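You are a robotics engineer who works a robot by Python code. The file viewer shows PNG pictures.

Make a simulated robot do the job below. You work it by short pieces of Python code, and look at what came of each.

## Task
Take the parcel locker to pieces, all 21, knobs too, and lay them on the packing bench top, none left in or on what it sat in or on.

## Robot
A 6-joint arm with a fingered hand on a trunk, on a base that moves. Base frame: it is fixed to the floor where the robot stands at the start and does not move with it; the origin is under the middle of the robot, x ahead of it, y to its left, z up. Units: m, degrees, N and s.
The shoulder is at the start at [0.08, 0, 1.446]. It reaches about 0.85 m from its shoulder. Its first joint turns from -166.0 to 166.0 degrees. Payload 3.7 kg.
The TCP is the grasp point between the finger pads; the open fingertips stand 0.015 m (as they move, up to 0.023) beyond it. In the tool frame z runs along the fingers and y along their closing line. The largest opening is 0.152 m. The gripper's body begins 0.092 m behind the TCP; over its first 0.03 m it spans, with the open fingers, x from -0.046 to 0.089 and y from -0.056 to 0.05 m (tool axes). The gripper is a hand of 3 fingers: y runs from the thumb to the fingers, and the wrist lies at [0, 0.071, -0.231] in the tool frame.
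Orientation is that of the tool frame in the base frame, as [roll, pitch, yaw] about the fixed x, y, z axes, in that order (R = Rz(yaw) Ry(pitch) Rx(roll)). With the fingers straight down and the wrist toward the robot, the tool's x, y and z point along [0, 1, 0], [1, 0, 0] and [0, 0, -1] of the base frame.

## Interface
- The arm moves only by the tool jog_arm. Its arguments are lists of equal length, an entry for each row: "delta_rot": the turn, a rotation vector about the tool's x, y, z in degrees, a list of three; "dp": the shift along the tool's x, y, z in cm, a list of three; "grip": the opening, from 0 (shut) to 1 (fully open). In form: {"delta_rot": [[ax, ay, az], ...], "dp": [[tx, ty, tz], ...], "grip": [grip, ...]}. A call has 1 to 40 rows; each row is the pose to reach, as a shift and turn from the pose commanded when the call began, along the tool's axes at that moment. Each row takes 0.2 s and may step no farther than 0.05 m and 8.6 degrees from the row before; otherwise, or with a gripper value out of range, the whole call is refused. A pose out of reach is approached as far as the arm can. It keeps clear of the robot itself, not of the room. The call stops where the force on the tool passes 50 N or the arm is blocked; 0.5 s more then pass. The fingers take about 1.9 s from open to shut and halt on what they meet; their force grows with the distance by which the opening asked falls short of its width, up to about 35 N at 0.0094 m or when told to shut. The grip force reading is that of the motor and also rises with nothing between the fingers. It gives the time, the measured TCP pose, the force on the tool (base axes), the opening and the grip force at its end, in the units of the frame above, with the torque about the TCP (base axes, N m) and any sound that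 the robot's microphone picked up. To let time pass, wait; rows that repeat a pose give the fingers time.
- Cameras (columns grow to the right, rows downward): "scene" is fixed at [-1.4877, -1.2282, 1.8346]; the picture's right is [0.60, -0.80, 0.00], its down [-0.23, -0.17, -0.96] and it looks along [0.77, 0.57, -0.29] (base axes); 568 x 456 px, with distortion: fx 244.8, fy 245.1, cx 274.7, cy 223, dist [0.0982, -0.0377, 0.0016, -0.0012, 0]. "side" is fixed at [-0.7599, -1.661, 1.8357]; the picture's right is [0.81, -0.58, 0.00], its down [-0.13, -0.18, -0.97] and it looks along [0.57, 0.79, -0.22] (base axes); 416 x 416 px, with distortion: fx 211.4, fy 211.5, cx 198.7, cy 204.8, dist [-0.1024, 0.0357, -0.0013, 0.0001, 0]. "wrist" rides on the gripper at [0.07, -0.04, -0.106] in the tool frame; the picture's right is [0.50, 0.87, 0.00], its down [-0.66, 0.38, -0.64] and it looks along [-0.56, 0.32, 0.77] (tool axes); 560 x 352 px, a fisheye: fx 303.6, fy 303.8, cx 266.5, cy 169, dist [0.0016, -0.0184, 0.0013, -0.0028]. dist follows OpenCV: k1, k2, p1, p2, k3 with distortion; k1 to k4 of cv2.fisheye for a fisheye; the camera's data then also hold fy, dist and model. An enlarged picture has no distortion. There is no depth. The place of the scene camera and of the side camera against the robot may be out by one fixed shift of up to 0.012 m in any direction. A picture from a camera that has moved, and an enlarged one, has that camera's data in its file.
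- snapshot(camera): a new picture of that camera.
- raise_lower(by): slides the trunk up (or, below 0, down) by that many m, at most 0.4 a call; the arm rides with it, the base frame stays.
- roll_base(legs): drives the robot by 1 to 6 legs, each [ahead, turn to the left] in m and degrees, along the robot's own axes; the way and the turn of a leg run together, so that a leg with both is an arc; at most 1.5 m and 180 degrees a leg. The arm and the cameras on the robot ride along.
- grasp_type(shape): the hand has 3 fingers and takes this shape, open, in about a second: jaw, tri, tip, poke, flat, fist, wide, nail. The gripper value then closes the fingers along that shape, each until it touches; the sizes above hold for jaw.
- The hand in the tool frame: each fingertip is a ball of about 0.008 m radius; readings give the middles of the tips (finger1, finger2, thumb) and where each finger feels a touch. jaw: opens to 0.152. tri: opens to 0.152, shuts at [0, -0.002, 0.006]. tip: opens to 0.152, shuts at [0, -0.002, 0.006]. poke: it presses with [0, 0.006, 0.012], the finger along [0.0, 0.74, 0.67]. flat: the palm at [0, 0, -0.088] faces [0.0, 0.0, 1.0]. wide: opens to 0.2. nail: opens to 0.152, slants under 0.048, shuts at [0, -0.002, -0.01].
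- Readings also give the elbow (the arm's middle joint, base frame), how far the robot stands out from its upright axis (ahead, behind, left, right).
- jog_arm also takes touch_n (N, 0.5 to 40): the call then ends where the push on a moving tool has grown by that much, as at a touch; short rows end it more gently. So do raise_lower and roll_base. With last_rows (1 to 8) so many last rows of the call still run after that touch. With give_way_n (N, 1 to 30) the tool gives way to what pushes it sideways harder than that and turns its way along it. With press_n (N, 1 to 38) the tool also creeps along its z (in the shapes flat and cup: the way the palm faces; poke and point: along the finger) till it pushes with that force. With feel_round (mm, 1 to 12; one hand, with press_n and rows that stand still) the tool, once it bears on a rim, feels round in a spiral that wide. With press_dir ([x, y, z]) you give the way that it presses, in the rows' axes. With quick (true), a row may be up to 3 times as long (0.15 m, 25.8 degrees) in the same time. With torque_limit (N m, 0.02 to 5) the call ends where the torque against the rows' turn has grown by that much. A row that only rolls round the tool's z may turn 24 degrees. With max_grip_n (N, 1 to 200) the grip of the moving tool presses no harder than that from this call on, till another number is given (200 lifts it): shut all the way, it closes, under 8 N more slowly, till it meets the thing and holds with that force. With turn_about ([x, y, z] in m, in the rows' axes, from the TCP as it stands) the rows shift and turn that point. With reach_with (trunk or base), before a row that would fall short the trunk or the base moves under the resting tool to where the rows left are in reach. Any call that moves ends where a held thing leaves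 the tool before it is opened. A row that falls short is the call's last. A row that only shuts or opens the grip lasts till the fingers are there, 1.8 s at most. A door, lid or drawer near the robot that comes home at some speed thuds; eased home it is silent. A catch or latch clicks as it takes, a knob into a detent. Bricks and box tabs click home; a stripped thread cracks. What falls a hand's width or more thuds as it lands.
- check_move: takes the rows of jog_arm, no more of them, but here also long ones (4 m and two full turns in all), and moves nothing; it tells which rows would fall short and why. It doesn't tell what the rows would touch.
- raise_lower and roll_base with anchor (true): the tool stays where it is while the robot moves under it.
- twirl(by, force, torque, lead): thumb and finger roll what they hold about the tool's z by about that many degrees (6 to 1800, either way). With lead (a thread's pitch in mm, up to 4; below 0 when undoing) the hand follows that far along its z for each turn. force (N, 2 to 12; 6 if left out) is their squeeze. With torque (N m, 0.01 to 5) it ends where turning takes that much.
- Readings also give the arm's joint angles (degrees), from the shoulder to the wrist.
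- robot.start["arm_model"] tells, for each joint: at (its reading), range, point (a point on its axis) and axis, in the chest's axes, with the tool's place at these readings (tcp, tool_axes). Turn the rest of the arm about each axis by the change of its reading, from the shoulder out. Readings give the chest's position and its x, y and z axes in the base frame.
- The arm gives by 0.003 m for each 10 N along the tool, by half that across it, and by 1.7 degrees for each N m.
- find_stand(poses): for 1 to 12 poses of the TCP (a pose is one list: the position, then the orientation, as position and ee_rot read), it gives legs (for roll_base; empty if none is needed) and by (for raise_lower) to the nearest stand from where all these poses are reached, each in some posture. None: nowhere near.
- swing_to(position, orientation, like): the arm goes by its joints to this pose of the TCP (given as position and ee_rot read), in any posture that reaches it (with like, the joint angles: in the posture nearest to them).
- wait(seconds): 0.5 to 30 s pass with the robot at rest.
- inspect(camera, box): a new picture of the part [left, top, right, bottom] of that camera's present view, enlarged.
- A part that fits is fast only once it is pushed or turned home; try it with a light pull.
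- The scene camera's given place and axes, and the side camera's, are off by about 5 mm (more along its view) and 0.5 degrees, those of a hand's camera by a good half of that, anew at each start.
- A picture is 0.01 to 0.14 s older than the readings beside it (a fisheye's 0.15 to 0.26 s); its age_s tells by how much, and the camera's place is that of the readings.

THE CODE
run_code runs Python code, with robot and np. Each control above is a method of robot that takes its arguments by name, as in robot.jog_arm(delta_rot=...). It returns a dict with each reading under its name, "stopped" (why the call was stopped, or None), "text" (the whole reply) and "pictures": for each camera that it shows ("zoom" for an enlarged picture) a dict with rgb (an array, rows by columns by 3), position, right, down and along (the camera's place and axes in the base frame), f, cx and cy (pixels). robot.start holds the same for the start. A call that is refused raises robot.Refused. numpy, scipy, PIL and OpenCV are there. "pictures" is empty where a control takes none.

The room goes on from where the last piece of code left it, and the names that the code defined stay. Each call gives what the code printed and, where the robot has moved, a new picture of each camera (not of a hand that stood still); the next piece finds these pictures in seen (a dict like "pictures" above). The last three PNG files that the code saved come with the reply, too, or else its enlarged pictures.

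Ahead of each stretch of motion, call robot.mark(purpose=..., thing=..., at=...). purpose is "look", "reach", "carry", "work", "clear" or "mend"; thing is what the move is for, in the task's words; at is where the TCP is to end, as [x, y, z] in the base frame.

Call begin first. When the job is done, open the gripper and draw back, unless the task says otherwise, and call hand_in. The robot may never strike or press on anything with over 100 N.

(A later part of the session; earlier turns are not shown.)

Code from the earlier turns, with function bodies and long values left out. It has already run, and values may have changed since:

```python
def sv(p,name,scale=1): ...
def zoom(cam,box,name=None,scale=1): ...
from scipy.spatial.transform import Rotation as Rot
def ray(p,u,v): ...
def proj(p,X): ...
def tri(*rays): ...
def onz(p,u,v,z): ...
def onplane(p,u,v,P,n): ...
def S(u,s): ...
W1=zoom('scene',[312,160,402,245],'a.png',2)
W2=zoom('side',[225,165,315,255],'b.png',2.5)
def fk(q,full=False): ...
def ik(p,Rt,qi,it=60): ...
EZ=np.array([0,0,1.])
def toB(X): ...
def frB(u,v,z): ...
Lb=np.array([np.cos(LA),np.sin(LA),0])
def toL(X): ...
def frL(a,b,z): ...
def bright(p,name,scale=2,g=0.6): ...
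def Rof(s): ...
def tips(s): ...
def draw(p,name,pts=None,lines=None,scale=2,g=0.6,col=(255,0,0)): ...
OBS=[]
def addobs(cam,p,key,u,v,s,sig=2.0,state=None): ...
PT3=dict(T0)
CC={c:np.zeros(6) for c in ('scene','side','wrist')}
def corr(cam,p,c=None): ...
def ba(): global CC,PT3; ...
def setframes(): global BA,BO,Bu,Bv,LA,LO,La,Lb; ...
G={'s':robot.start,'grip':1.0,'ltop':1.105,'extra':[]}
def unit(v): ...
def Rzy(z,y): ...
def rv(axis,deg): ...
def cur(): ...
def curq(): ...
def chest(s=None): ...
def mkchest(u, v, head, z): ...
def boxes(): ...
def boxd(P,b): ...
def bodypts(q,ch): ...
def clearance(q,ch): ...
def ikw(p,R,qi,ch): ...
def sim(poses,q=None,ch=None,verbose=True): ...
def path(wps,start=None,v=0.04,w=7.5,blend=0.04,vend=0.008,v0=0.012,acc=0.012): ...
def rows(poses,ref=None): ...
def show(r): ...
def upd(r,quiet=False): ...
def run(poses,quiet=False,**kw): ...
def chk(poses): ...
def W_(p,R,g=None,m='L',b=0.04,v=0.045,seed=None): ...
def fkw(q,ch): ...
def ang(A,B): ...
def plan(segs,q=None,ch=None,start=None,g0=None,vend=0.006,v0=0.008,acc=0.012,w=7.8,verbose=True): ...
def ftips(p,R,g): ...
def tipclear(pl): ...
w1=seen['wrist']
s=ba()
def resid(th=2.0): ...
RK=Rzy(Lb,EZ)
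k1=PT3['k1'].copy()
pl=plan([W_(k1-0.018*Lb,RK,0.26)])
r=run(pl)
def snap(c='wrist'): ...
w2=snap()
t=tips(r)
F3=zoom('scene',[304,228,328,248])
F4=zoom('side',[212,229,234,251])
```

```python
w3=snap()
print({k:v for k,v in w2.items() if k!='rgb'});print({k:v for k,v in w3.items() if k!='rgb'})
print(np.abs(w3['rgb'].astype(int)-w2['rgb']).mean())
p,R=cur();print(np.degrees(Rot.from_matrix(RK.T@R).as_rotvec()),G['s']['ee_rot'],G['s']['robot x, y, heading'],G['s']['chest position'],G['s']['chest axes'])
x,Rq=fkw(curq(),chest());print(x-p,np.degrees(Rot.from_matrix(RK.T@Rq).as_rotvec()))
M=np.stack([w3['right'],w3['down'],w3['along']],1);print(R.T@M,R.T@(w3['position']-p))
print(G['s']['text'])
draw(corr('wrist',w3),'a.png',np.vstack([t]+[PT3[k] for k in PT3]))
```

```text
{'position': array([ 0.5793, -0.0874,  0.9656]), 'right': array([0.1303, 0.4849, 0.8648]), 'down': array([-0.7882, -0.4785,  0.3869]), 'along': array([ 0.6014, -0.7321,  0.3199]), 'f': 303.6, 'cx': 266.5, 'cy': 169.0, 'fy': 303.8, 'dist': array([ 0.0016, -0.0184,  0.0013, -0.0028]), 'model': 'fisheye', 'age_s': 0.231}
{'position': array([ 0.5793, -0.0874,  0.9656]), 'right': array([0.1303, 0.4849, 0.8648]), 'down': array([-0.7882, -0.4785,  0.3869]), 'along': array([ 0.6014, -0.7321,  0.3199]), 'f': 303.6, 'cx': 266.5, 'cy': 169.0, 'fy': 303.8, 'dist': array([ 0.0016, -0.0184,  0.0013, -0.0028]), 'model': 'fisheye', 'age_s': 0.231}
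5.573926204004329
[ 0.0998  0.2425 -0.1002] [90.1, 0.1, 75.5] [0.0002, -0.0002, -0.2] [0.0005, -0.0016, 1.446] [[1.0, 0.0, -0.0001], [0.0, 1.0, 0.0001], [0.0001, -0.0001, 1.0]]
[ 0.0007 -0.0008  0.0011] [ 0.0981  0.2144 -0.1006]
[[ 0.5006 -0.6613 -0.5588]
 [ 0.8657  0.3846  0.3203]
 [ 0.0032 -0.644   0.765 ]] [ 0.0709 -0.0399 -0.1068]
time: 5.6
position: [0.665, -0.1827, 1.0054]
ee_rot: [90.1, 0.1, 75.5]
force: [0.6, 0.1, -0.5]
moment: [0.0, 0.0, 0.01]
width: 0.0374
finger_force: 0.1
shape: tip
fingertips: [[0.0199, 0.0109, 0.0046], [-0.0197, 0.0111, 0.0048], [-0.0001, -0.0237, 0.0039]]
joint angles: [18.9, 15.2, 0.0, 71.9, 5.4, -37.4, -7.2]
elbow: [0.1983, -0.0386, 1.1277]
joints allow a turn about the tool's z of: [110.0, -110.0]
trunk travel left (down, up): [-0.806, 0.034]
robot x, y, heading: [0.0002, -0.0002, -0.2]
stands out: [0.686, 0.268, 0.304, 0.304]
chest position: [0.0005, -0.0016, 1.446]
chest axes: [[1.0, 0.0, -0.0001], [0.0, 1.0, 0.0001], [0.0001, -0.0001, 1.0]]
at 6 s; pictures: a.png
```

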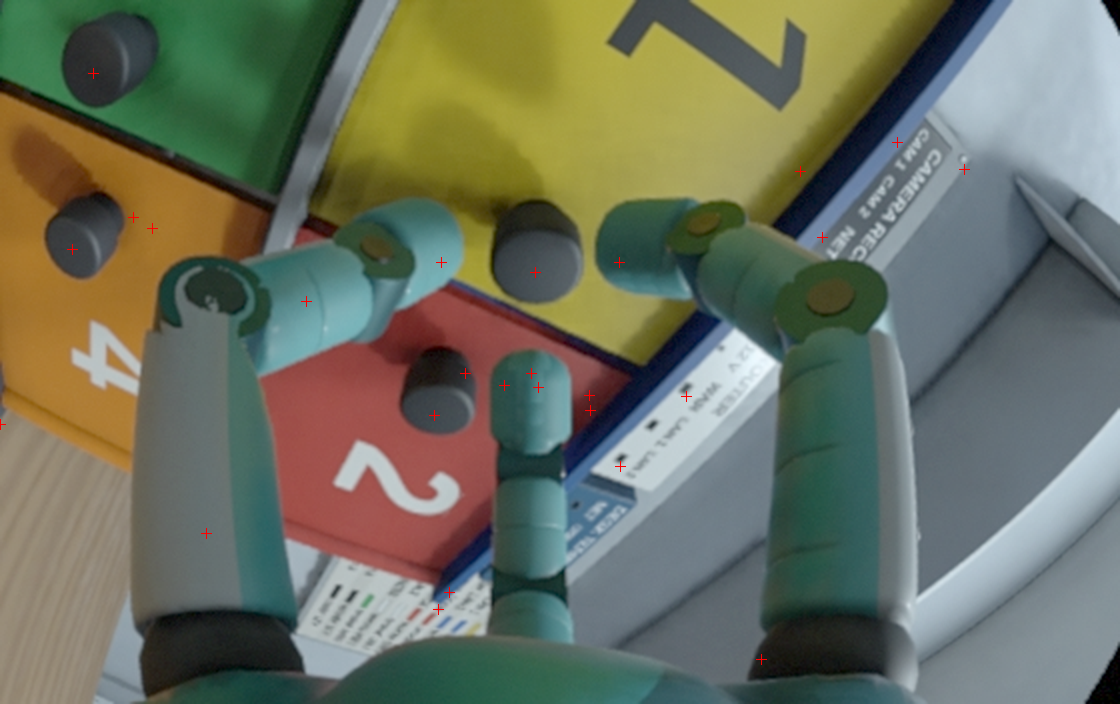

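```python
r=upd(robot.wait(seconds=0.5));print(r['fingertips'],r['ee_rot']);t=tips(r)
w3=snap()
draw(corr('wrist',w3),'a.png',np.vstack([t]+[PT3[k] for k in PT3]))
F4=zoom('side',[212,229,234,251]);draw(corr('side',F4),'c.png',np.vstack([t,k1]),scale=2.5)
```

```text
{'stopped': None, 'time': 6.1, 'position': [0.665, -0.1826, 1.0056], 'force': [0.5, 0.5, -0.2], 'moment': [-0.03, 0.0, 0.02], 'width': 0.039, 'finger_force': 0.1, 'joint angles': [18.9, 15.2, 0.0, 71.9, 5.3, -37.5, -7.1]} L [-0.0309 -0.0361  1.0056] B [0.1855 0.1946 1.0056] chest z 1.446
   mean force : [0.06, 0.33, -0.21]
[[0.0238, 0.0139, 0.0056], [-0.0246, 0.0136, 0.006], [-0.0005, -0.0271, 0.0058]] [90.2, 0.1, 75.5]
at 6 s; pictures: scene, wrist, side, a.png, c.png
```

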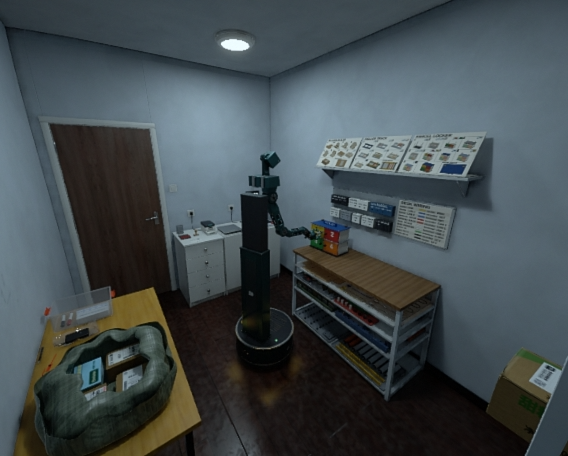

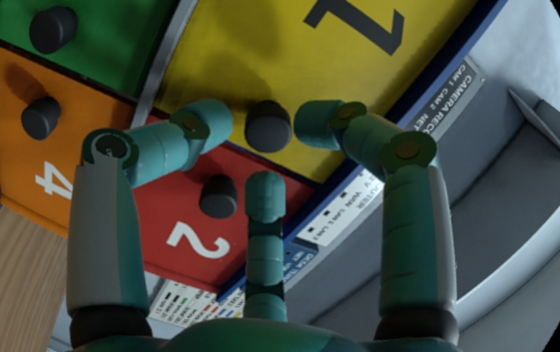

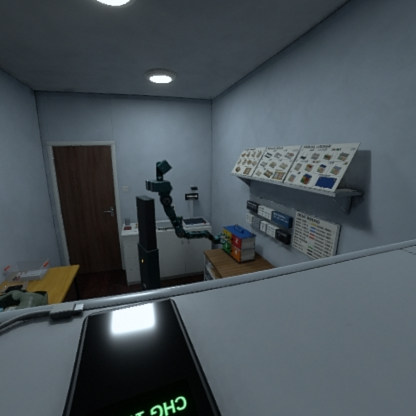

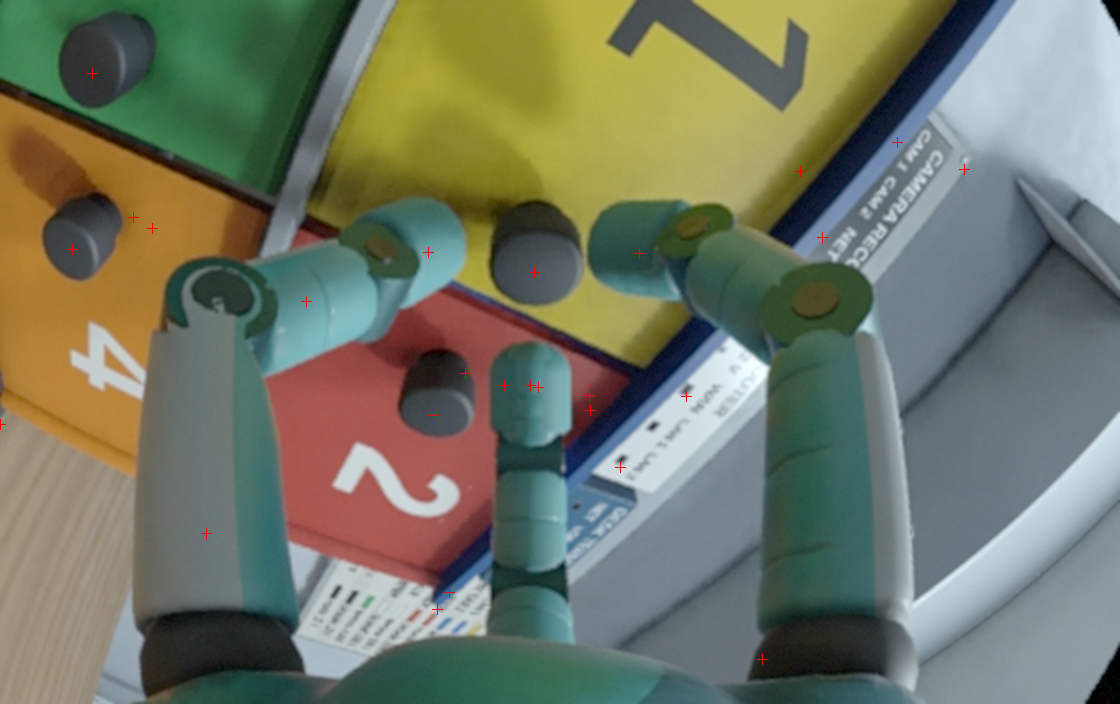

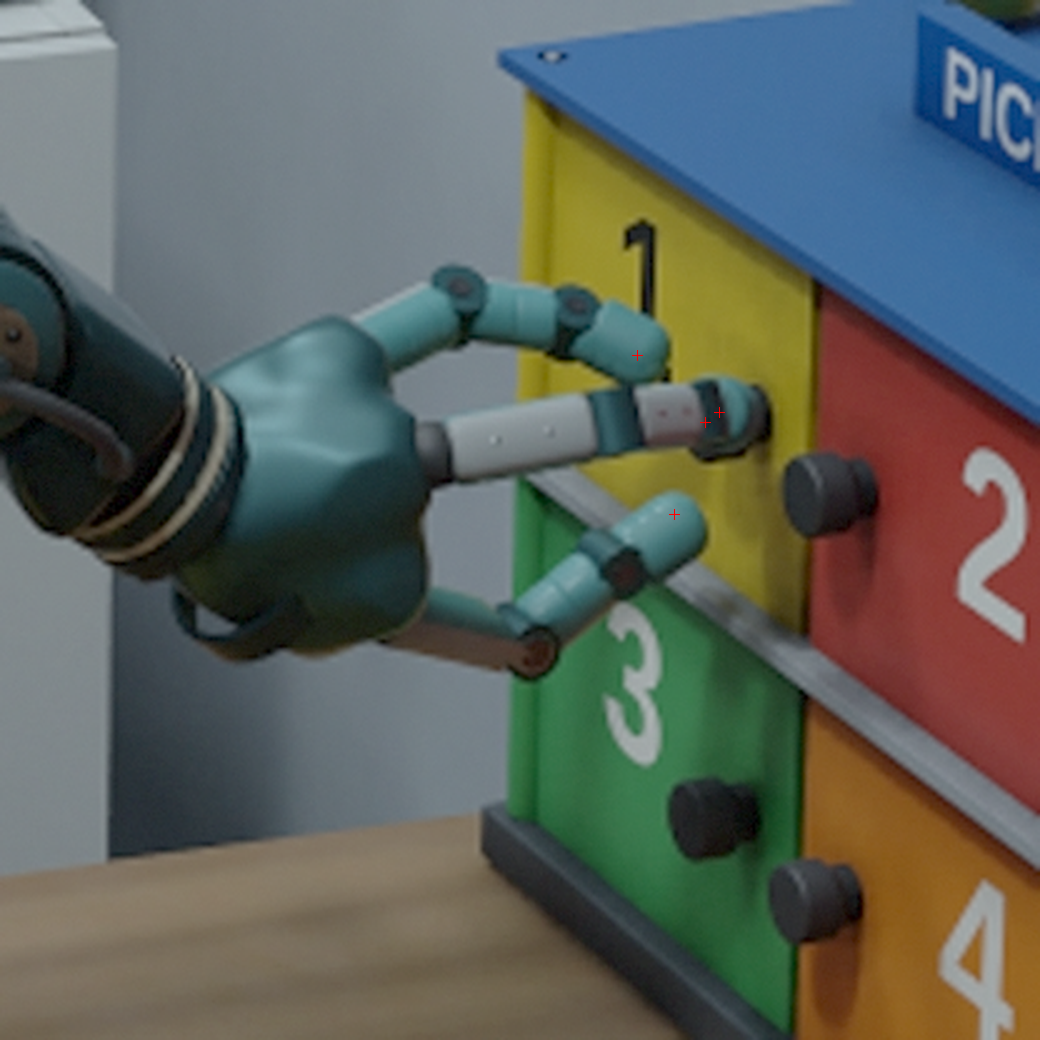

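```python
OBS[:]=[o for o in OBS if not (o[0]=='wrist' and np.allclose(o[1]['position'],w1['position']))]
for k,uv in {'k1':(537,269),'k2':(436,411),'k3':(87,68),'k4':(67,243),'lan2':(622,459),'wan':(687,388),'screw':(965,159),'roofFR':(436,606)}.items(): addobs('wrist',w3,k,*uv,2,2)
addobs('wrist',w3,t[2],424,243,2,6);addobs('wrist',w3,t[0],632,247,2,6);addobs('wrist',w3,t[1],531,379,2,5)
addobs('side',F4,t[0],637,351,2.5,3);addobs('side',F4,t[2],676,522,2.5,4)
s=ba();print(s.cost,CC);setframes();resid()
for k in PT3: print(k,PT3[k],toL(PT3[k]),toB(PT3[k]))
print(toL(cur()[0]))
```

```text
46.9734639230526 {'scene': array([ 0.0018,  0.0015,  0.0112, -0.0055, -0.0019,  0.0021]), 'side': array([-0.0001,  0.0059,  0.0031, -0.0043,  0.0055,  0.0102]), 'wrist': array([-0.0008,  0.0004, -0.0014,  0.0027,  0.0001, -0.0035])}
LA -14.672207184794704 [ 0.6929 -0.2208  0.    ] BA -19.74845196246674 [0.5448 0.0572 0.    ]
scene [ 0.5791 -0.032   0.9171] [-2.0013  0.9353]
side [0.4532 0.0406 0.9183] [ 2.7081 -0.2603]
side k1 [-3.1849  0.6678]
side k2 [-2.5427  0.7986]
side k3 [-2.4643  0.4266]
side k4 [-2.1545  0.673 ]
wrist benchFL [-0.2488  6.4823]
roofFL [ 0.7283 -0.043   1.07  ] [-0.181  -0.0108  1.07  ] [0.0323 0.2066 1.07  ]
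roofFR [ 0.6386 -0.3912  1.0697] [ 0.1786 -0.0093  1.0697] [0.3903 0.2398 1.0697]
roofBR [ 0.8179 -0.439   1.0697] [0.1795 0.1762 1.0697] [0.3747 0.4247 1.0697]
nutL [ 0.8719 -0.1123  1.086 ] [-0.1502  0.1457  1.086 ] [0.0491 0.3652 1.086 ]
nutR [ 0.795  -0.4     1.0862] [0.1475 0.1442 1.0862] [0.3458 0.39   1.0862]
rodFL [ 0.7375 -0.0572  1.0708] [-0.1695  0.0017  1.0708] [0.0426 0.22   1.0708]
rodFR [ 0.6483 -0.3844  1.0721] [ 0.1695 -0.0017  1.0721] [0.3806 0.2466 1.0721]
k1 [ 0.6802 -0.1859  1.0056] [-0.0305 -0.0212  1.0056] [0.1831 0.2096 1.0056]
k2 [ 0.6658 -0.2437  1.0053] [ 0.029  -0.0204  1.0053] [0.2423 0.2156 1.0053]
k3 [ 0.6795 -0.1862  0.8801] [-0.0301 -0.0218  0.8801] [0.1836 0.209  0.8801]
k4 [ 0.666  -0.2427  0.8794] [ 0.0281 -0.0204  0.8794] [0.2413 0.2155 0.8794]
baseFLb [ 0.7266 -0.0437  0.8024] [-0.1798 -0.0122  0.8024] [0.0336 0.2052 0.8024]
baseFRb [ 0.637  -0.3921  0.8017] [ 0.1799 -0.0107  0.8017] [0.3918 0.2386 0.8017]
baseBRb [ 0.8187 -0.4367  0.8016] [0.177  0.1764 0.8016] [0.3723 0.4247 0.8016]
baseFLt [ 0.7258 -0.0436  0.8191] [-0.1797 -0.0131  0.8191] [0.0337 0.2044 0.8191]
baseFRt [ 0.6374 -0.3907  0.8191] [ 0.1785 -0.0107  0.8191] [0.3903 0.2385 0.8191]
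baseBRt [ 0.8176 -0.4362  0.819 ] [0.1769 0.1752 0.819 ] [0.3722 0.4235 0.819 ]
signFRt [ 0.7451 -0.3182  1.1047] [0.0811 0.0751 1.1047] [0.2857 0.3153 1.1047]
signFRb [ 0.7455 -0.3183  1.0729] [0.0811 0.0756 1.0729] [0.2857 0.3158 1.0729]
signFLt [ 0.7861 -0.1627  1.104 ] [-0.0798  0.0755  1.104 ] [0.1255 0.3015 1.104 ]
signBRt [ 0.7565 -0.3214  1.1052] [0.0813 0.087  1.1052] [0.2848 0.3272 1.1052]
deckFR [ 0.6363 -0.3909  0.9447] [ 0.179  -0.0117  0.9447] [0.3909 0.2375 0.9447]
deckFL [ 0.7262 -0.0433  0.9441] [-0.1801 -0.0127  0.9441] [0.0333 0.2048 0.9441]
deckBR [ 0.8183 -0.4378  0.9441] [0.1782 0.1762 0.9441] [0.3735 0.4247 0.9441]
benchFL [0.5448 0.0572 0.8001] [-0.2314 -0.2137  0.8001] [0.     0.     0.8001]
benchFR [ 0.1536 -1.0325  0.8014] [ 0.9219 -0.3161  0.8014] [ 1.1578 -0.      0.8014]
lan2 [ 0.8535 -0.5351  1.277 ] [0.2635 0.2349 1.277 ] [0.4532 0.4907 1.277 ]
wan [ 0.8885 -0.4362  1.277 ] [0.1589 0.2438 1.277 ] [0.3482 0.4902 1.277 ]
cam1 [ 0.9891 -0.1585  1.2769] [-0.1353  0.2708  1.2769] [0.0529 0.4911 1.2769]
net [ 0.9533 -0.2574  1.2768] [-0.0306  0.2612  1.2768] [0.158  0.4908 1.2768]
screw [ 1.0439 -0.1377  1.3992] [-0.1693  0.3185  1.3992] [0.0148 0.5356 1.3992]
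[-0.0299 -0.0367  1.0056]
at 6 s; pictures: none, as the robot has not moved
```

```python
def quant(pl,g0=None):
    g=G['grip'] if g0 is None else g0;gs=[x[2] for x in pl];out=[];e=0.024
    for i,(p,R,x) in enumerate(pl):
        j=i
        while j+1<len(gs) and abs(gs[j+1]-gs[j])>1e-9 and (gs[j+1]-gs[j])*(x-g)>=0: j+=1
        if abs(x-g)>=e or j==i: g=gs[j] if abs(gs[j]-x)<e else x
        out.append((p,R,g))
    return out
def go(segs,hold=0,kw={},minclear=0.004,quiet=False,**pk):
    pl=quant(plan(segs,verbose=not quiet,**pk));pl+=[pl[-1]]*hold
    if G['info']['err']>0.002 or G['info']['clear'][0]<minclear: raise Exception('plan bad %s'%G['info'])
    t=robot.check_move(**rows(pl[:40]))['text']
    if not t.startswith('every'): raise Exception(t)
    return run(pl,quiet=quiet,**kw)
RK=Rzy(Lb,EZ)
r=go([W_(frL(-0.030,-0.0195,1.0055),RK,v=0.01)],kw=dict(touch_n=4))
robot.mark(purpose='work',thing='knob of door 1',at=frL(-0.030,-0.021,1.0055).tolist())
r=upd(robot.twirl(by=-180,lead=-1.0));print(r['text'])
bright(zoom('side',[212,229,234,251]),'a.png',2.5)
```

```text
{'n': 3, 'err': 0.0, 'margin': array([145.,  82.,  65., 159.,  78., 165.]), 'clear': (0.081, 'hand/locker'), 'at': 2, 'minq5': 35, 'qend': array([ 19.,  18.,  67.,   5., -35.,  -7.])}
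{'stopped': None, 'time': 7.3, 'position': [0.681, -0.1863, 1.0054], 'force': [0.1, 0.8, 0.1], 'moment': [0.02, -0.01, 0.03], 'width': 0.0389, 'finger_force': 0.1, 'joint angles': [18.5, 18.5, 0.0, 66.7, 4.5, -35.3, -6.2]} L [-0.0303 -0.0203  1.0054] B [0.1832 0.2105 1.0054] chest z 1.446
   joints allow a turn about the tool's z of : [90.0, -100.0]
{'stopped': None, 'time': 37.3, 'position': [0.6814, -0.1826, 1.0059], 'force': [-0.6, -0.2, 0.4], 'moment': [0.03, 0.01, -0.03], 'width': 0.0272, 'finger_force': 0.0, 'joint angles': [9.4, 20.8, 0.0, 55.5, -76.5, -39.9, 23.3]} L [-0.034  -0.0208  1.0059] B [0.1796 0.2096 1.0059] chest z 1.446
   mean force : [-0.06, -0.12, -0.41]
   fingers rolled : -180.0
   strokes : 3
time: 37.3
position: [0.6814, -0.1826, 1.0059]
ee_rot: [89.9, 59.1, 74.9]
force: [-0.6, -0.2, 0.4]
mean force: [-0.06, -0.12, -0.41]
moment: [0.03, 0.01, -0.03]
width: 0.0272
finger_force: 0.0
shape: tip
fingertips: [[0.0191, 0.011, 0.0065], [-0.0173, 0.0102, 0.0063], [-0.0001, -0.0206, 0.0066]]
joint angles: [9.4, 20.8, 0.0, 55.5, -76.5, -39.9, 23.3]
elbow: [0.2334, -0.0268, 1.14]
trunk travel left (down, up): [-0.806, 0.034]
robot x, y, heading: [0.0002, -0.0002, -0.2]
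stands out: [0.705, 0.268, 0.304, 0.304]
chest position: [0.0004, -0.0014, 1.446]
chest axes: [[1.0, 0.0, 0.0], [0.0, 1.0, 0.0], [0.0, 0.0, 1.0]]
fingers rolled: -180.0
strokes: 3
at 37 s; pictures: scene, wrist, side, a.png
```

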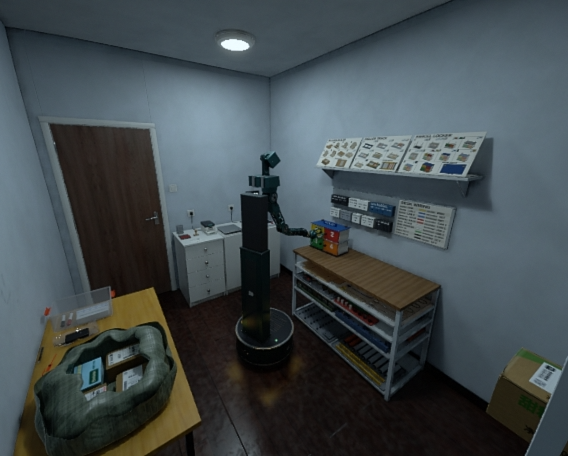

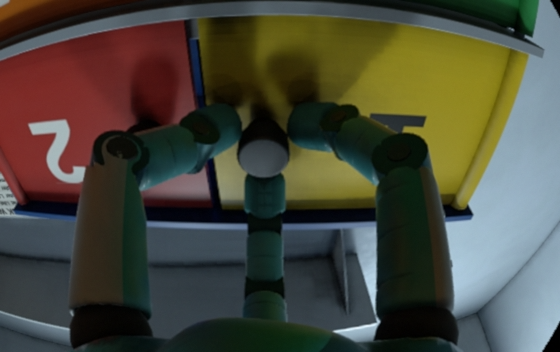

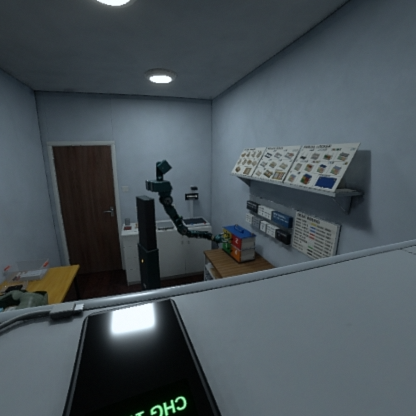

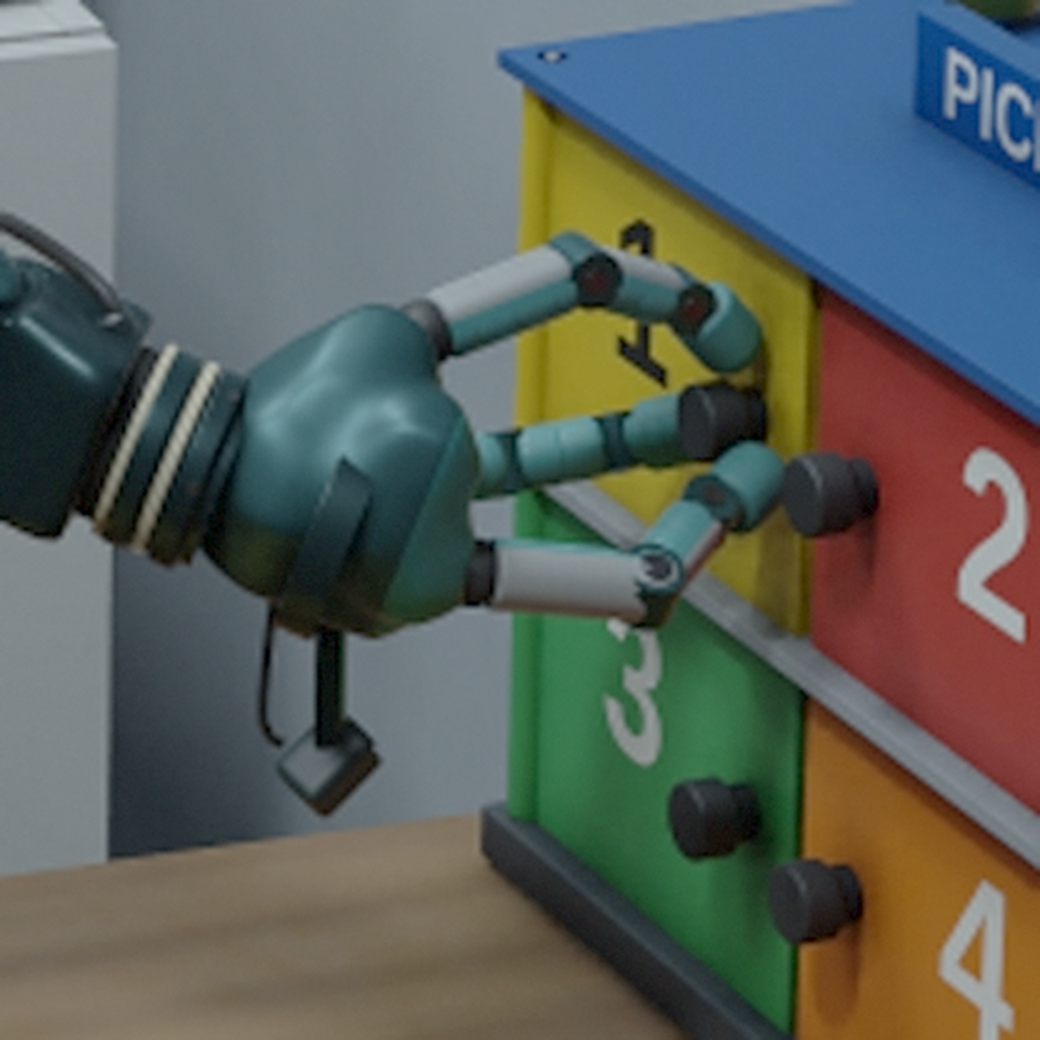

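```python
def rel(rws,quiet=False,**kw):
    r=upd(robot.jog_arm(dp=[[100*float(c) for c in x[0]] for x in rws],delta_rot=[[float(c) for c in x[1]] for x in rws],grip=[float(x[2]) for x in rws],**kw),quiet);G['grip']=rws[-1][2];return r
Z=[0,0,0]
r=rel([(Z,Z,0.0)],max_grip_n=15);print(r['fingertips'])
r=rel([([0,0,-.002],Z,0),([0,0,-.004],Z,0),([0,0,-.006],Z,0)],touch_n=6);print(r['fingertips'],np.array(r['force'])@Lb)
bright(zoom('side',[212,229,234,251]),'a.png',2.5)
```

```text
{'stopped': None, 'time': 38.4, 'position': [0.6814, -0.1826, 1.0057], 'force': [-0.1, -0.3, 0.0], 'moment': [0.0, 0.06, -0.01], 'width': 0.0188, 'finger_force': 10.5, 'joint angles': [9.4, 20.8, 0.0, 55.5, -76.5, -39.9, 23.3]} L [-0.034  -0.0208  1.0057] B [0.1796 0.2096 1.0057] chest z 1.446
   mean force : [0.03, 0.02, 0.11]
   touch : [[0.012, 0.0054, 0.0069], [-0.0093, 0.0053, 0.0063], [-0.0001, -0.0124, 0.007]]
   joints allow a turn about the tool's z of : [150.0, -40.0]
[[0.0156, 0.0093, 0.0053], [-0.0146, 0.008, 0.0061], [0.0002, -0.0179, 0.0065]]
{'stopped': None, 'time': 39.4, 'position': [0.6759, -0.1813, 1.0074], 'force': [1.6, 0.4, -0.4], 'moment': [-0.05, 0.01, -0.09], 'width': 0.0188, 'finger_force': 10.7, 'joint angles': [9.2, 19.4, 0.0, 57.7, -75.5, -40.4, 22.1]} L [-0.0339 -0.0265  1.0074] B [0.1802 0.204  1.0074] chest z 1.446
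   touch : [[0.0098, 0.006, 0.0061], [-0.0092, 0.0056, 0.0058], [-0.0006, -0.0129, 0.0073]]
   joints allow a turn about the tool's z of : [160.0, -50.0]
[[0.0156, 0.0093, 0.0053], [-0.0146, 0.008, 0.0061], [0.0002, -0.0179, 0.0065]] 1.4465096829335748
at 39 s; pictures: scene, wrist, side, a.png
```

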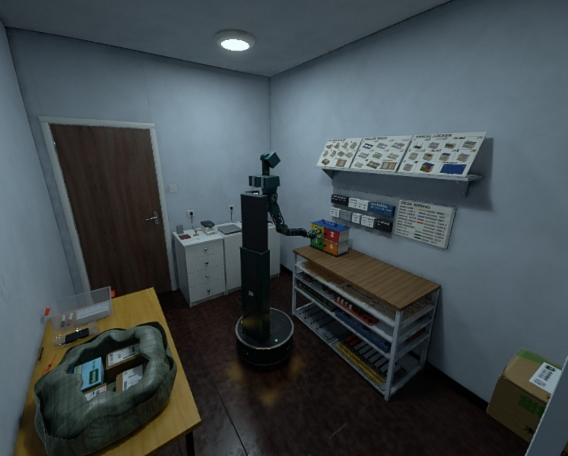

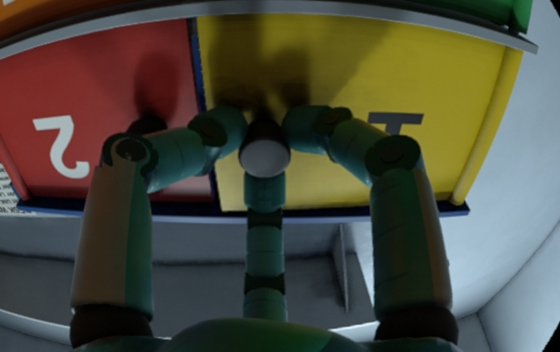

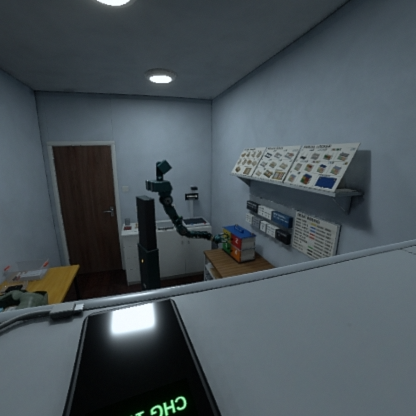

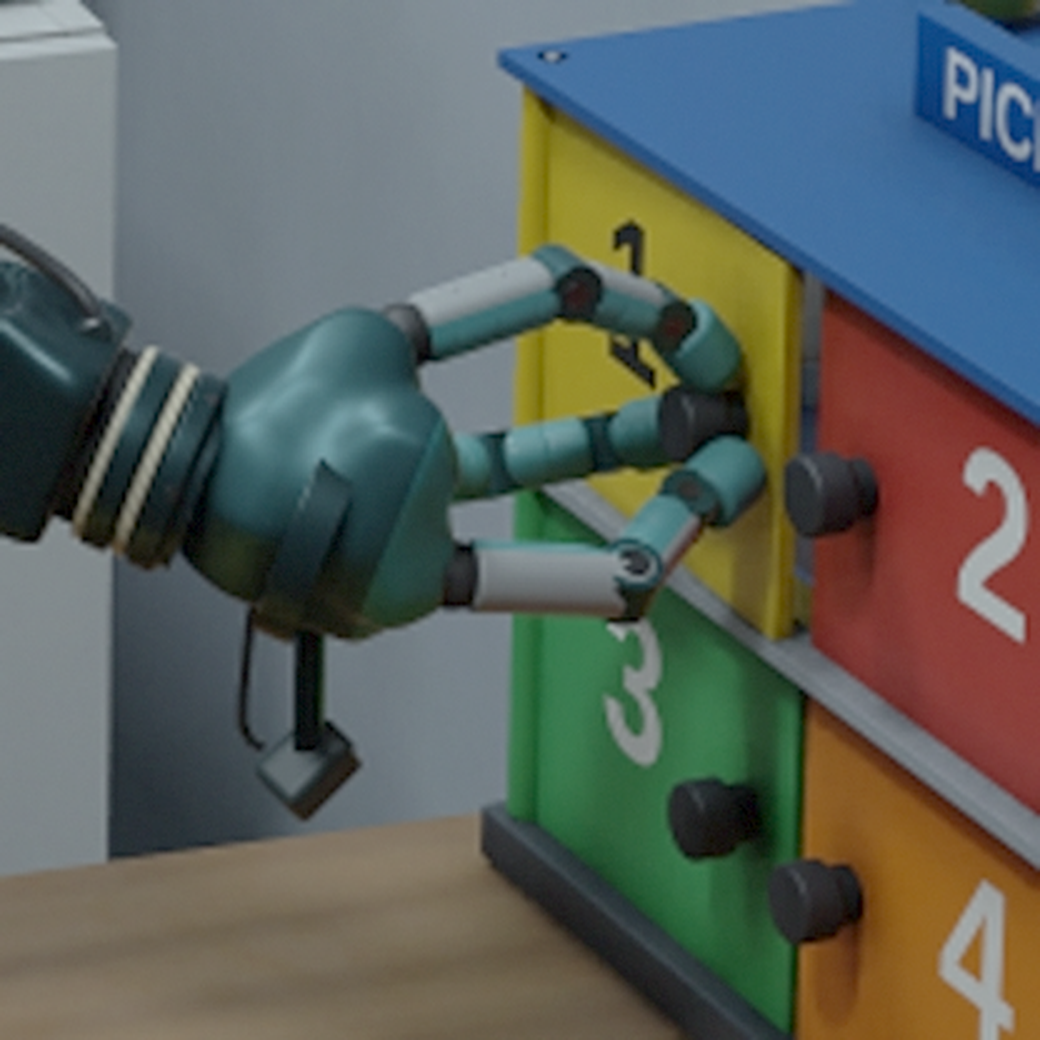

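```python
def roll_of(R0): 
    return np.degrees(Rot.from_matrix(R0.T@cur()[1]).as_rotvec()[2])
def ease(a,b,mx=19.):
    n=int(np.ceil(abs(b-a)/mx))+2;w=np.ones(n);w[0]=w[-1]=.4
    if n>4: w[1]=w[-2]=.85
    return a+(b-a)*np.cumsum(w)/w.sum()
def stroke(R0,hi,lo,gopen,back=0.0,pull=0.0,first=False,quiet=True):
    f=roll_of(R0);rw=[]
    if not first:
        rw+=[(Z,Z,gopen)]+[(Z,[0,0,x],gopen) for x in ease(0,hi-f,22)]
        if back: rw+=[([0,0,-back],[0,0,hi-f],gopen)]
    else: hi=f
    d=[0,0,-back]
    rw+=[(d,[0,0,hi-f],0)]+[(d,[0,0,x],0) for x in ease(hi-f,lo-f)]
    if pull: rw+=[([0,0,-back-pull],[0,0,lo-f],0)]
    r=rel(rw,quiet=True)
    print(r['stopped'],'t',r['time'],'L',toL(r['position']),'F',r['force'],'M',r['moment'],'w',r['width'],r['finger_force'],r.get('sound'),'roll',round(roll_of(R0)))
    return r
r=rel([([0,0,.002],[0,0,-8],0),([0,0,.004],[0,0,-16],0),([0,0,.0052],[0,0,-22],0)])
r=stroke(RK,80,-82,0.22)
bright(zoom('side',[218,231,234,247]),'a.png',2.5)
r=stroke(RK,80,-82,0.22,back=0.0005)
bright(zoom('side',[218,231,234,247]),'b.png',2.5)
bright(zoom('wrist',[200,80,330,200]),'c.png',2)
```

```text
{'stopped': None, 'time': 40.5, 'position': [0.6807, -0.1823, 1.0059], 'force': [0.1, -0.1, 0.0], 'moment': [0.07, -0.01, 0.01], 'width': 0.0192, 'finger_force': 14.7, 'joint angles': [7.9, 23.7, 0.0, 44.3, -102.8, -48.0, 32.0]} L [-0.0341 -0.0216  1.0059] B [0.1795 0.2088 1.0059] chest z 1.4459
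   touch : [[0.0098, 0.0059, 0.0061], [-0.0094, 0.0054, 0.0059], [0.0006, -0.0124, 0.0063]]
   joints allow a turn about the tool's z of : [180.0, -20.0]
None t 47.7 L [-0.0331 -0.0217  1.0069] F [-1.1, -3.8, -0.6] M [0.1, -0.01, -0.05] w 0.0183 14.7 None roll -82
None t 54.6 L [-0.0332 -0.0217  1.007 ] F [1.3, -0.2, 0.3] M [0.1, -0.04, 0.0] w 0.0185 15.0 None roll -82
at 55 s; pictures: scene, wrist, side, a.png, b.png, c.png
```

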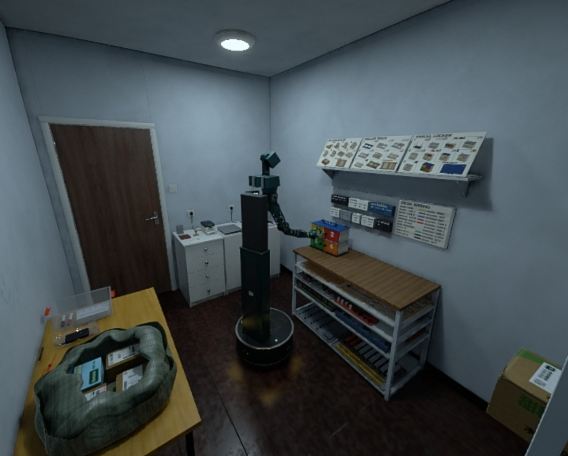

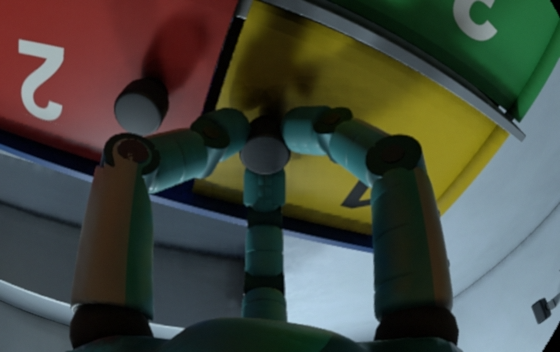

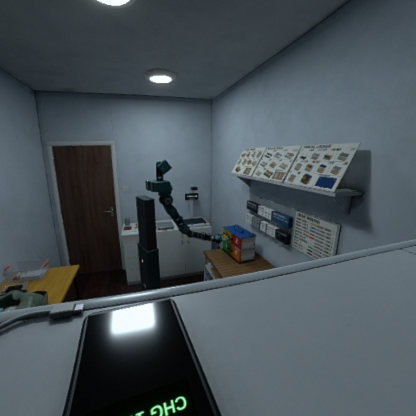

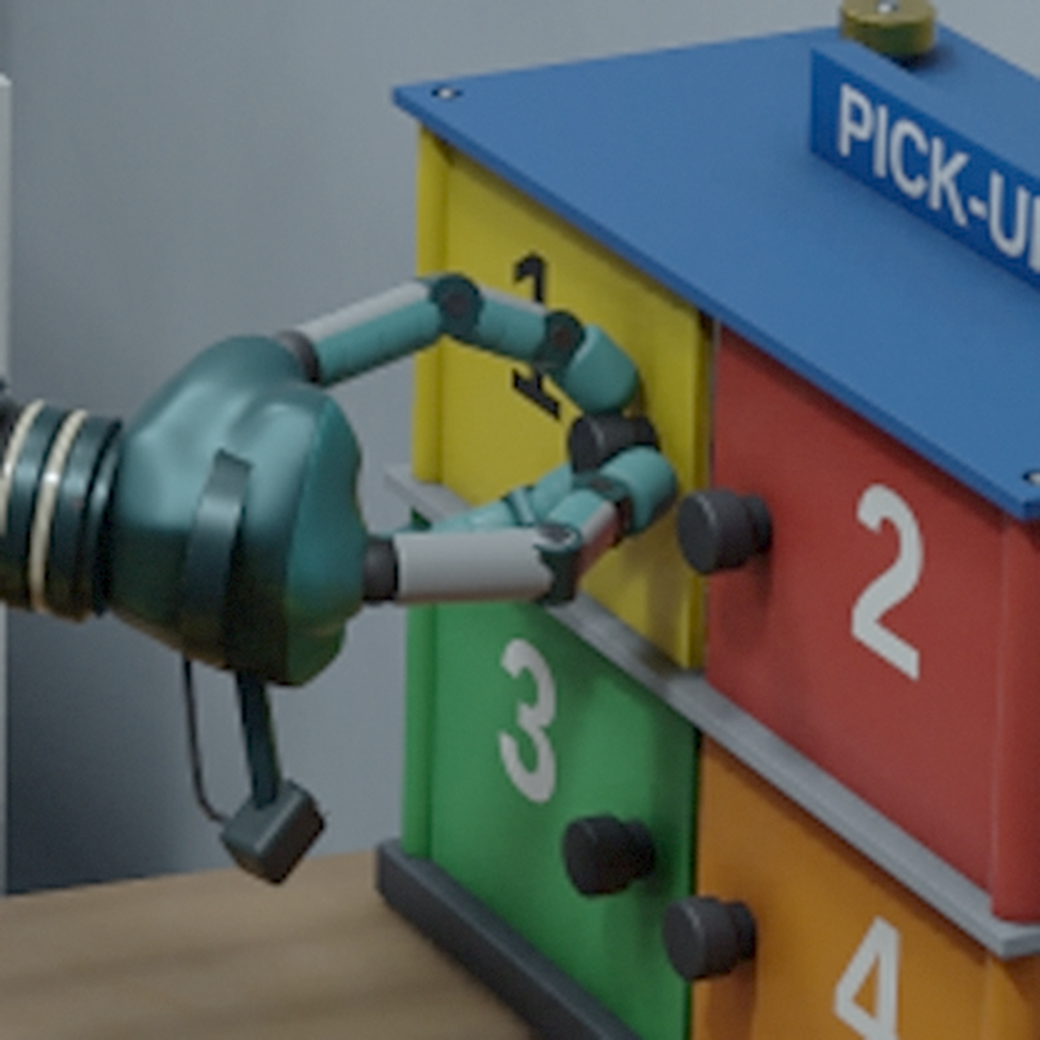

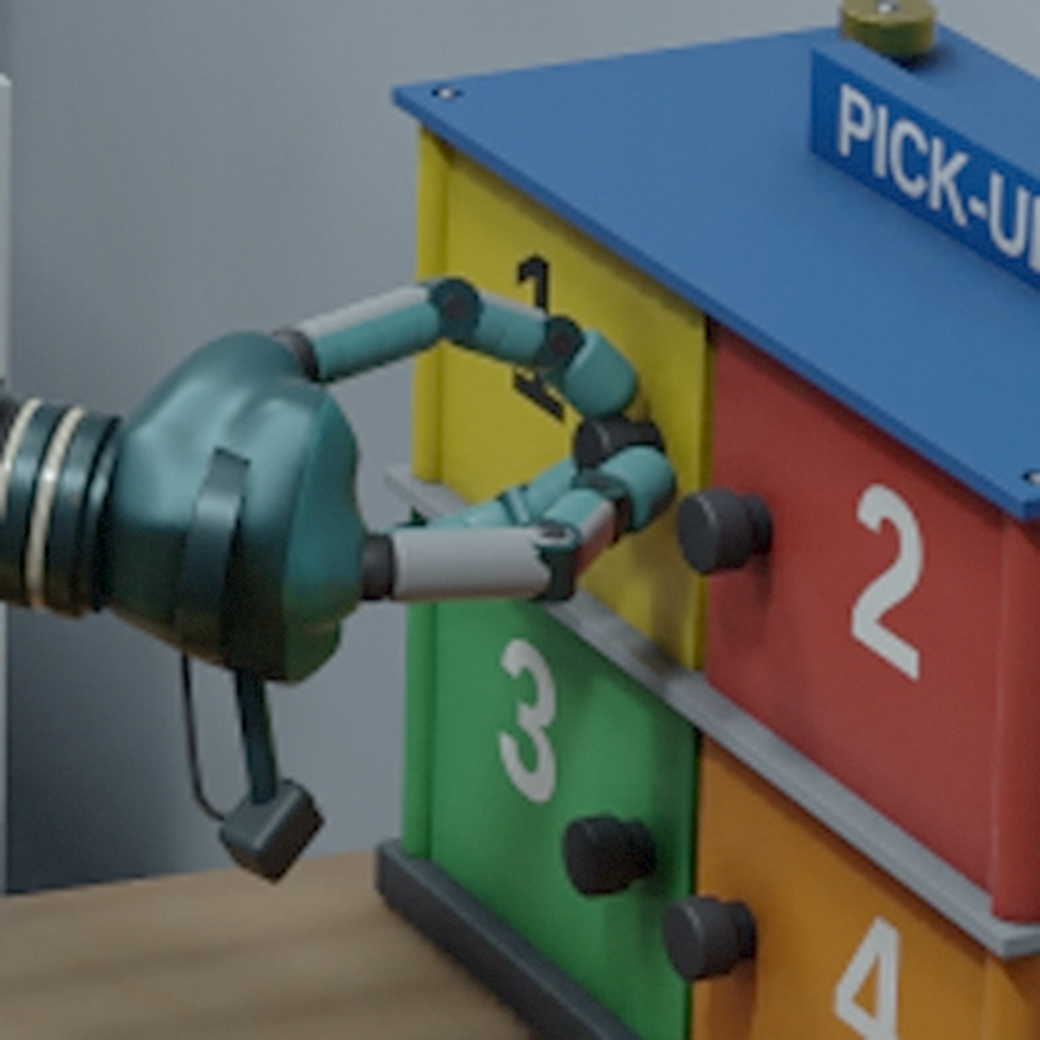

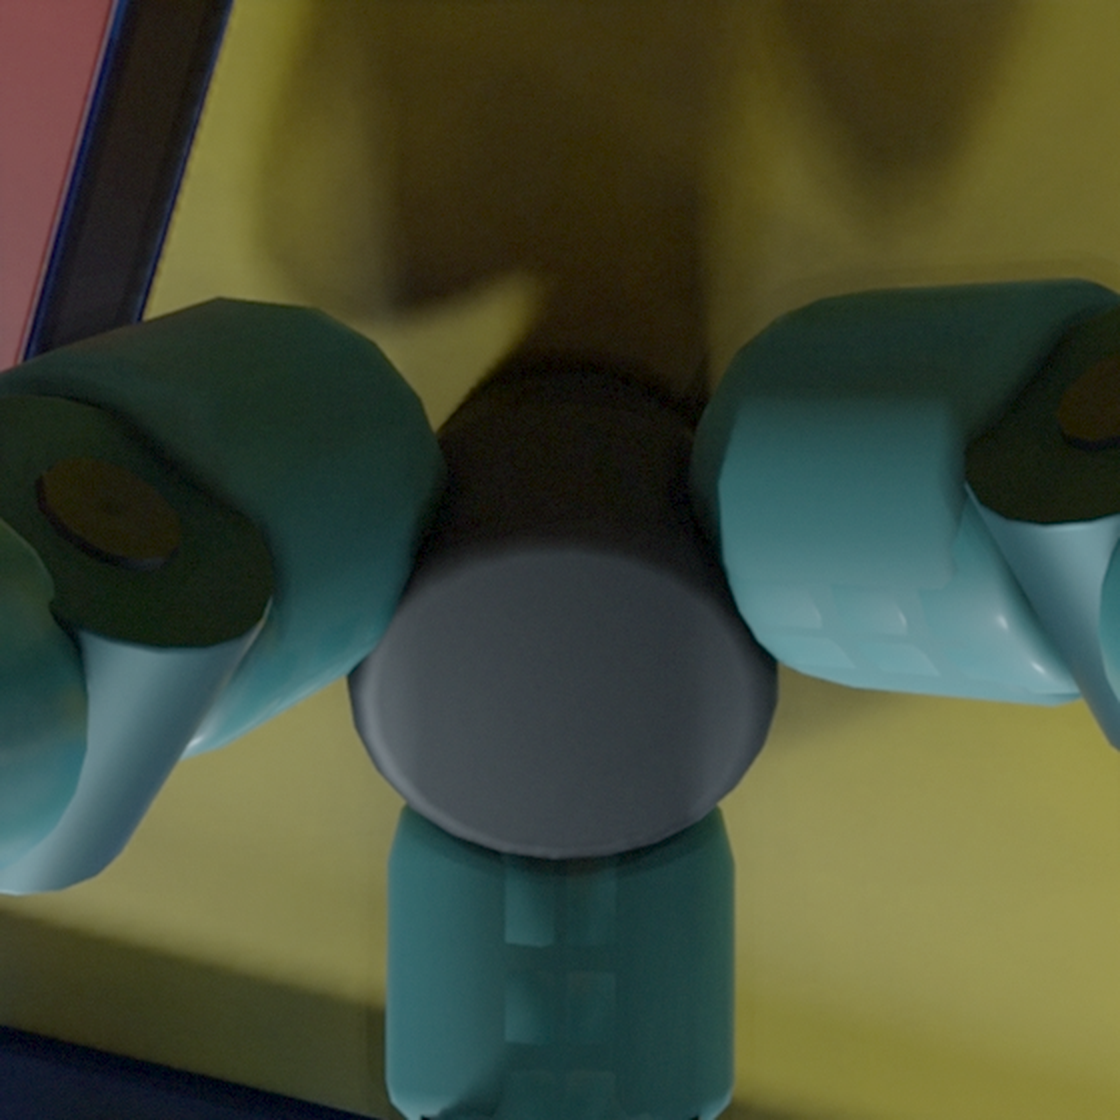

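```python
def circ(C,n,r,N=24):
    n=unit(n);a=unit(np.cross(n,[.3,.2,1]));b=np.cross(n,a);t=np.linspace(0,2*np.pi,N+1)[:,None];return C+r*(np.cos(t)*a+np.sin(t)*b)
zw=corr('wrist',zoom('wrist',[200,80,330,200]));p,R=cur()
X,e=tri(ray(zw,S(563,2),S(700,2)),(p,R[:,2]));print('face',toL(X),e)
l=onplane(zw,S(349,2),S(690,2),X,R[:,2]);rr=onplane(zw,S(778,2),S(690,2),X,R[:,2]);print('dia',np.linalg.norm(l-rr))
zs=corr('side',zoom('side',[224,234,234,244]))
draw(zs,'a.png',lines=[circ(frL(-.032,-.0212,1.0056),Lb,.011),circ(PT3['k2'],Lb,.011),circ(PT3['k2']+.022*Lb,Lb,.009),circ(frL(-.032,.0008,1.0056),Lb,.009)],scale=2.5,g=.5)
bright(zoom('scene',[314,231,326,243]),'b.png',2,.5)
```

```text
face [-0.0323 -0.0246  1.0074] [0.0010245350419589238, 0.0010245350419590988]
dia 0.022519559292065006
at 55 s; pictures: a.png, b.png
```

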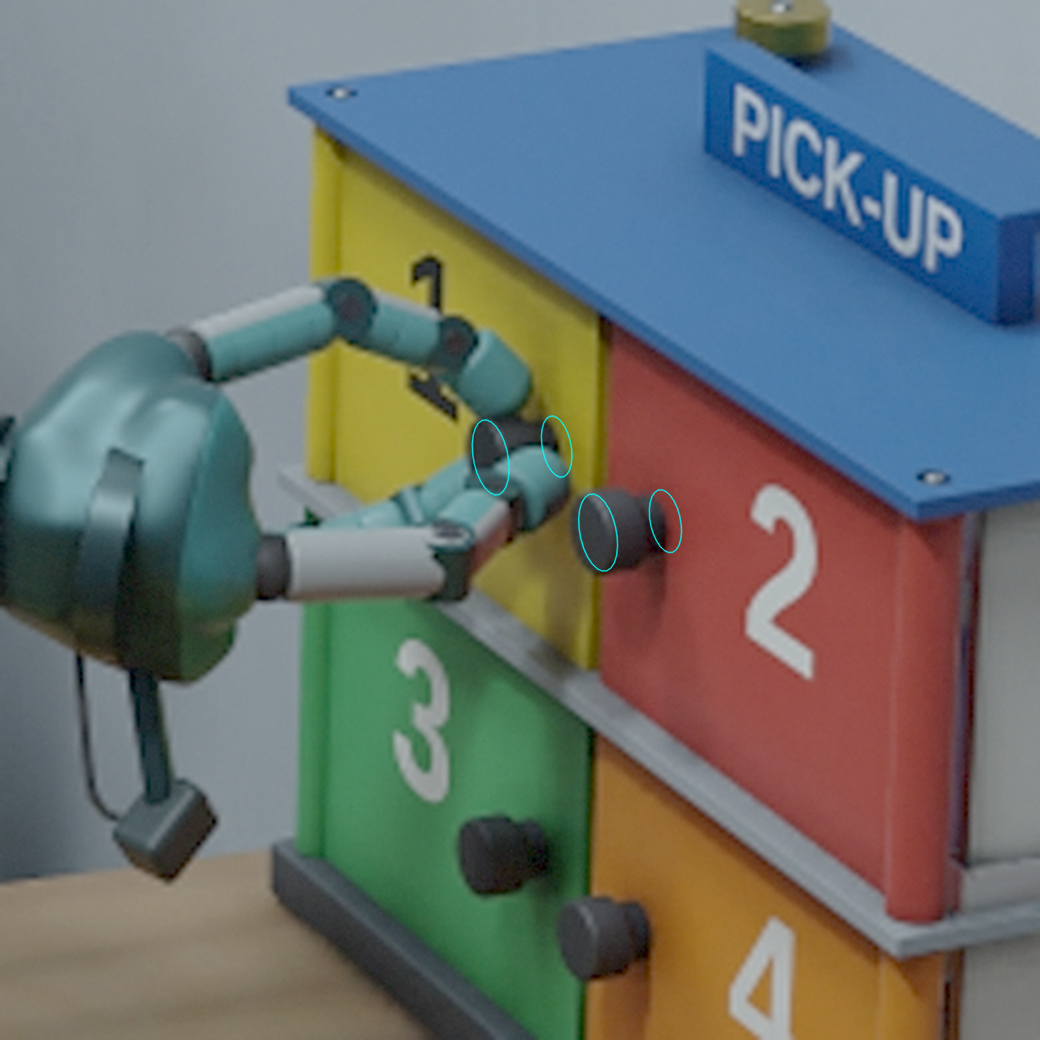

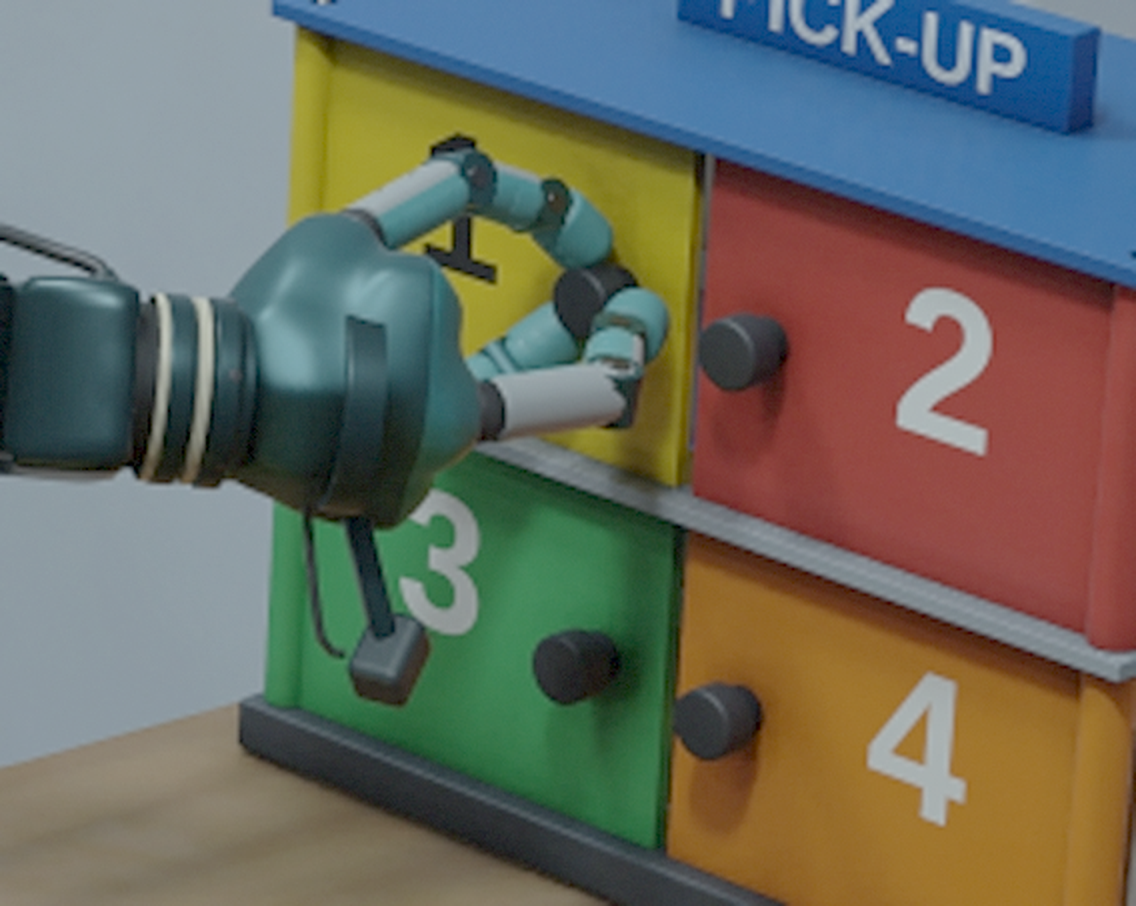

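```python
r=upd(robot.wait(seconds=0.5));print(r['text'])
zA=zoom('wrist',[232,112,300,182]);bright(zA,'a.png',2,.45)
```

```text
{'stopped': None, 'time': 55.1, 'position': [0.6805, -0.1831, 1.0069], 'force': [0.0, -0.5, -0.2], 'moment': [0.01, -0.04, 0.0], 'width': 0.0185, 'finger_force': 9.9, 'joint angles': [8.1, 23.6, 0.0, 44.5, -103.5, -48.0, 31.0]} L [-0.0333 -0.0216  1.0069] B [0.1803 0.2089 1.0069] chest z 1.4448
   mean force : [-0.26, -0.33, -0.07]
   touch : [[0.0101, 0.0055, 0.0062], [-0.0088, 0.0064, 0.0071], [0.0003, -0.0126, 0.0066]]
time: 55.1
position: [0.6805, -0.1831, 1.0069]
ee_rot: [90.5, 82.2, 75.7]
force: [0.0, -0.5, -0.2]
mean force: [-0.26, -0.33, -0.07]
moment: [0.01, -0.04, 0.0]
width: 0.0185
finger_force: 9.9
shape: tip
fingertips: [[0.0154, 0.0097, 0.0061], [-0.0138, 0.0087, 0.0059], [0.0001, -0.0163, 0.0055]]
touch: [[0.0101, 0.0055, 0.0062], [-0.0088, 0.0064, 0.0071], [0.0003, -0.0126, 0.0066]]
joint angles: [8.1, 23.6, 0.0, 44.5, -103.5, -48.0, 31.0]
elbow: [0.2481, -0.0237, 1.1475]
trunk travel left (down, up): [-0.806, 0.034]
robot x, y, heading: [0.0002, -0.0002, -0.2]
stands out: [0.701, 0.268, 0.304, 0.304]
chest position: [0.0003, -0.0004, 1.4448]
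chest axes: [[1.0, 0.0001, -0.0001], [-0.0001, 1.0, 0.0001], [0.0001, -0.0001, 1.0]]
at 55 s; pictures: scene, wrist, side, a.png
```

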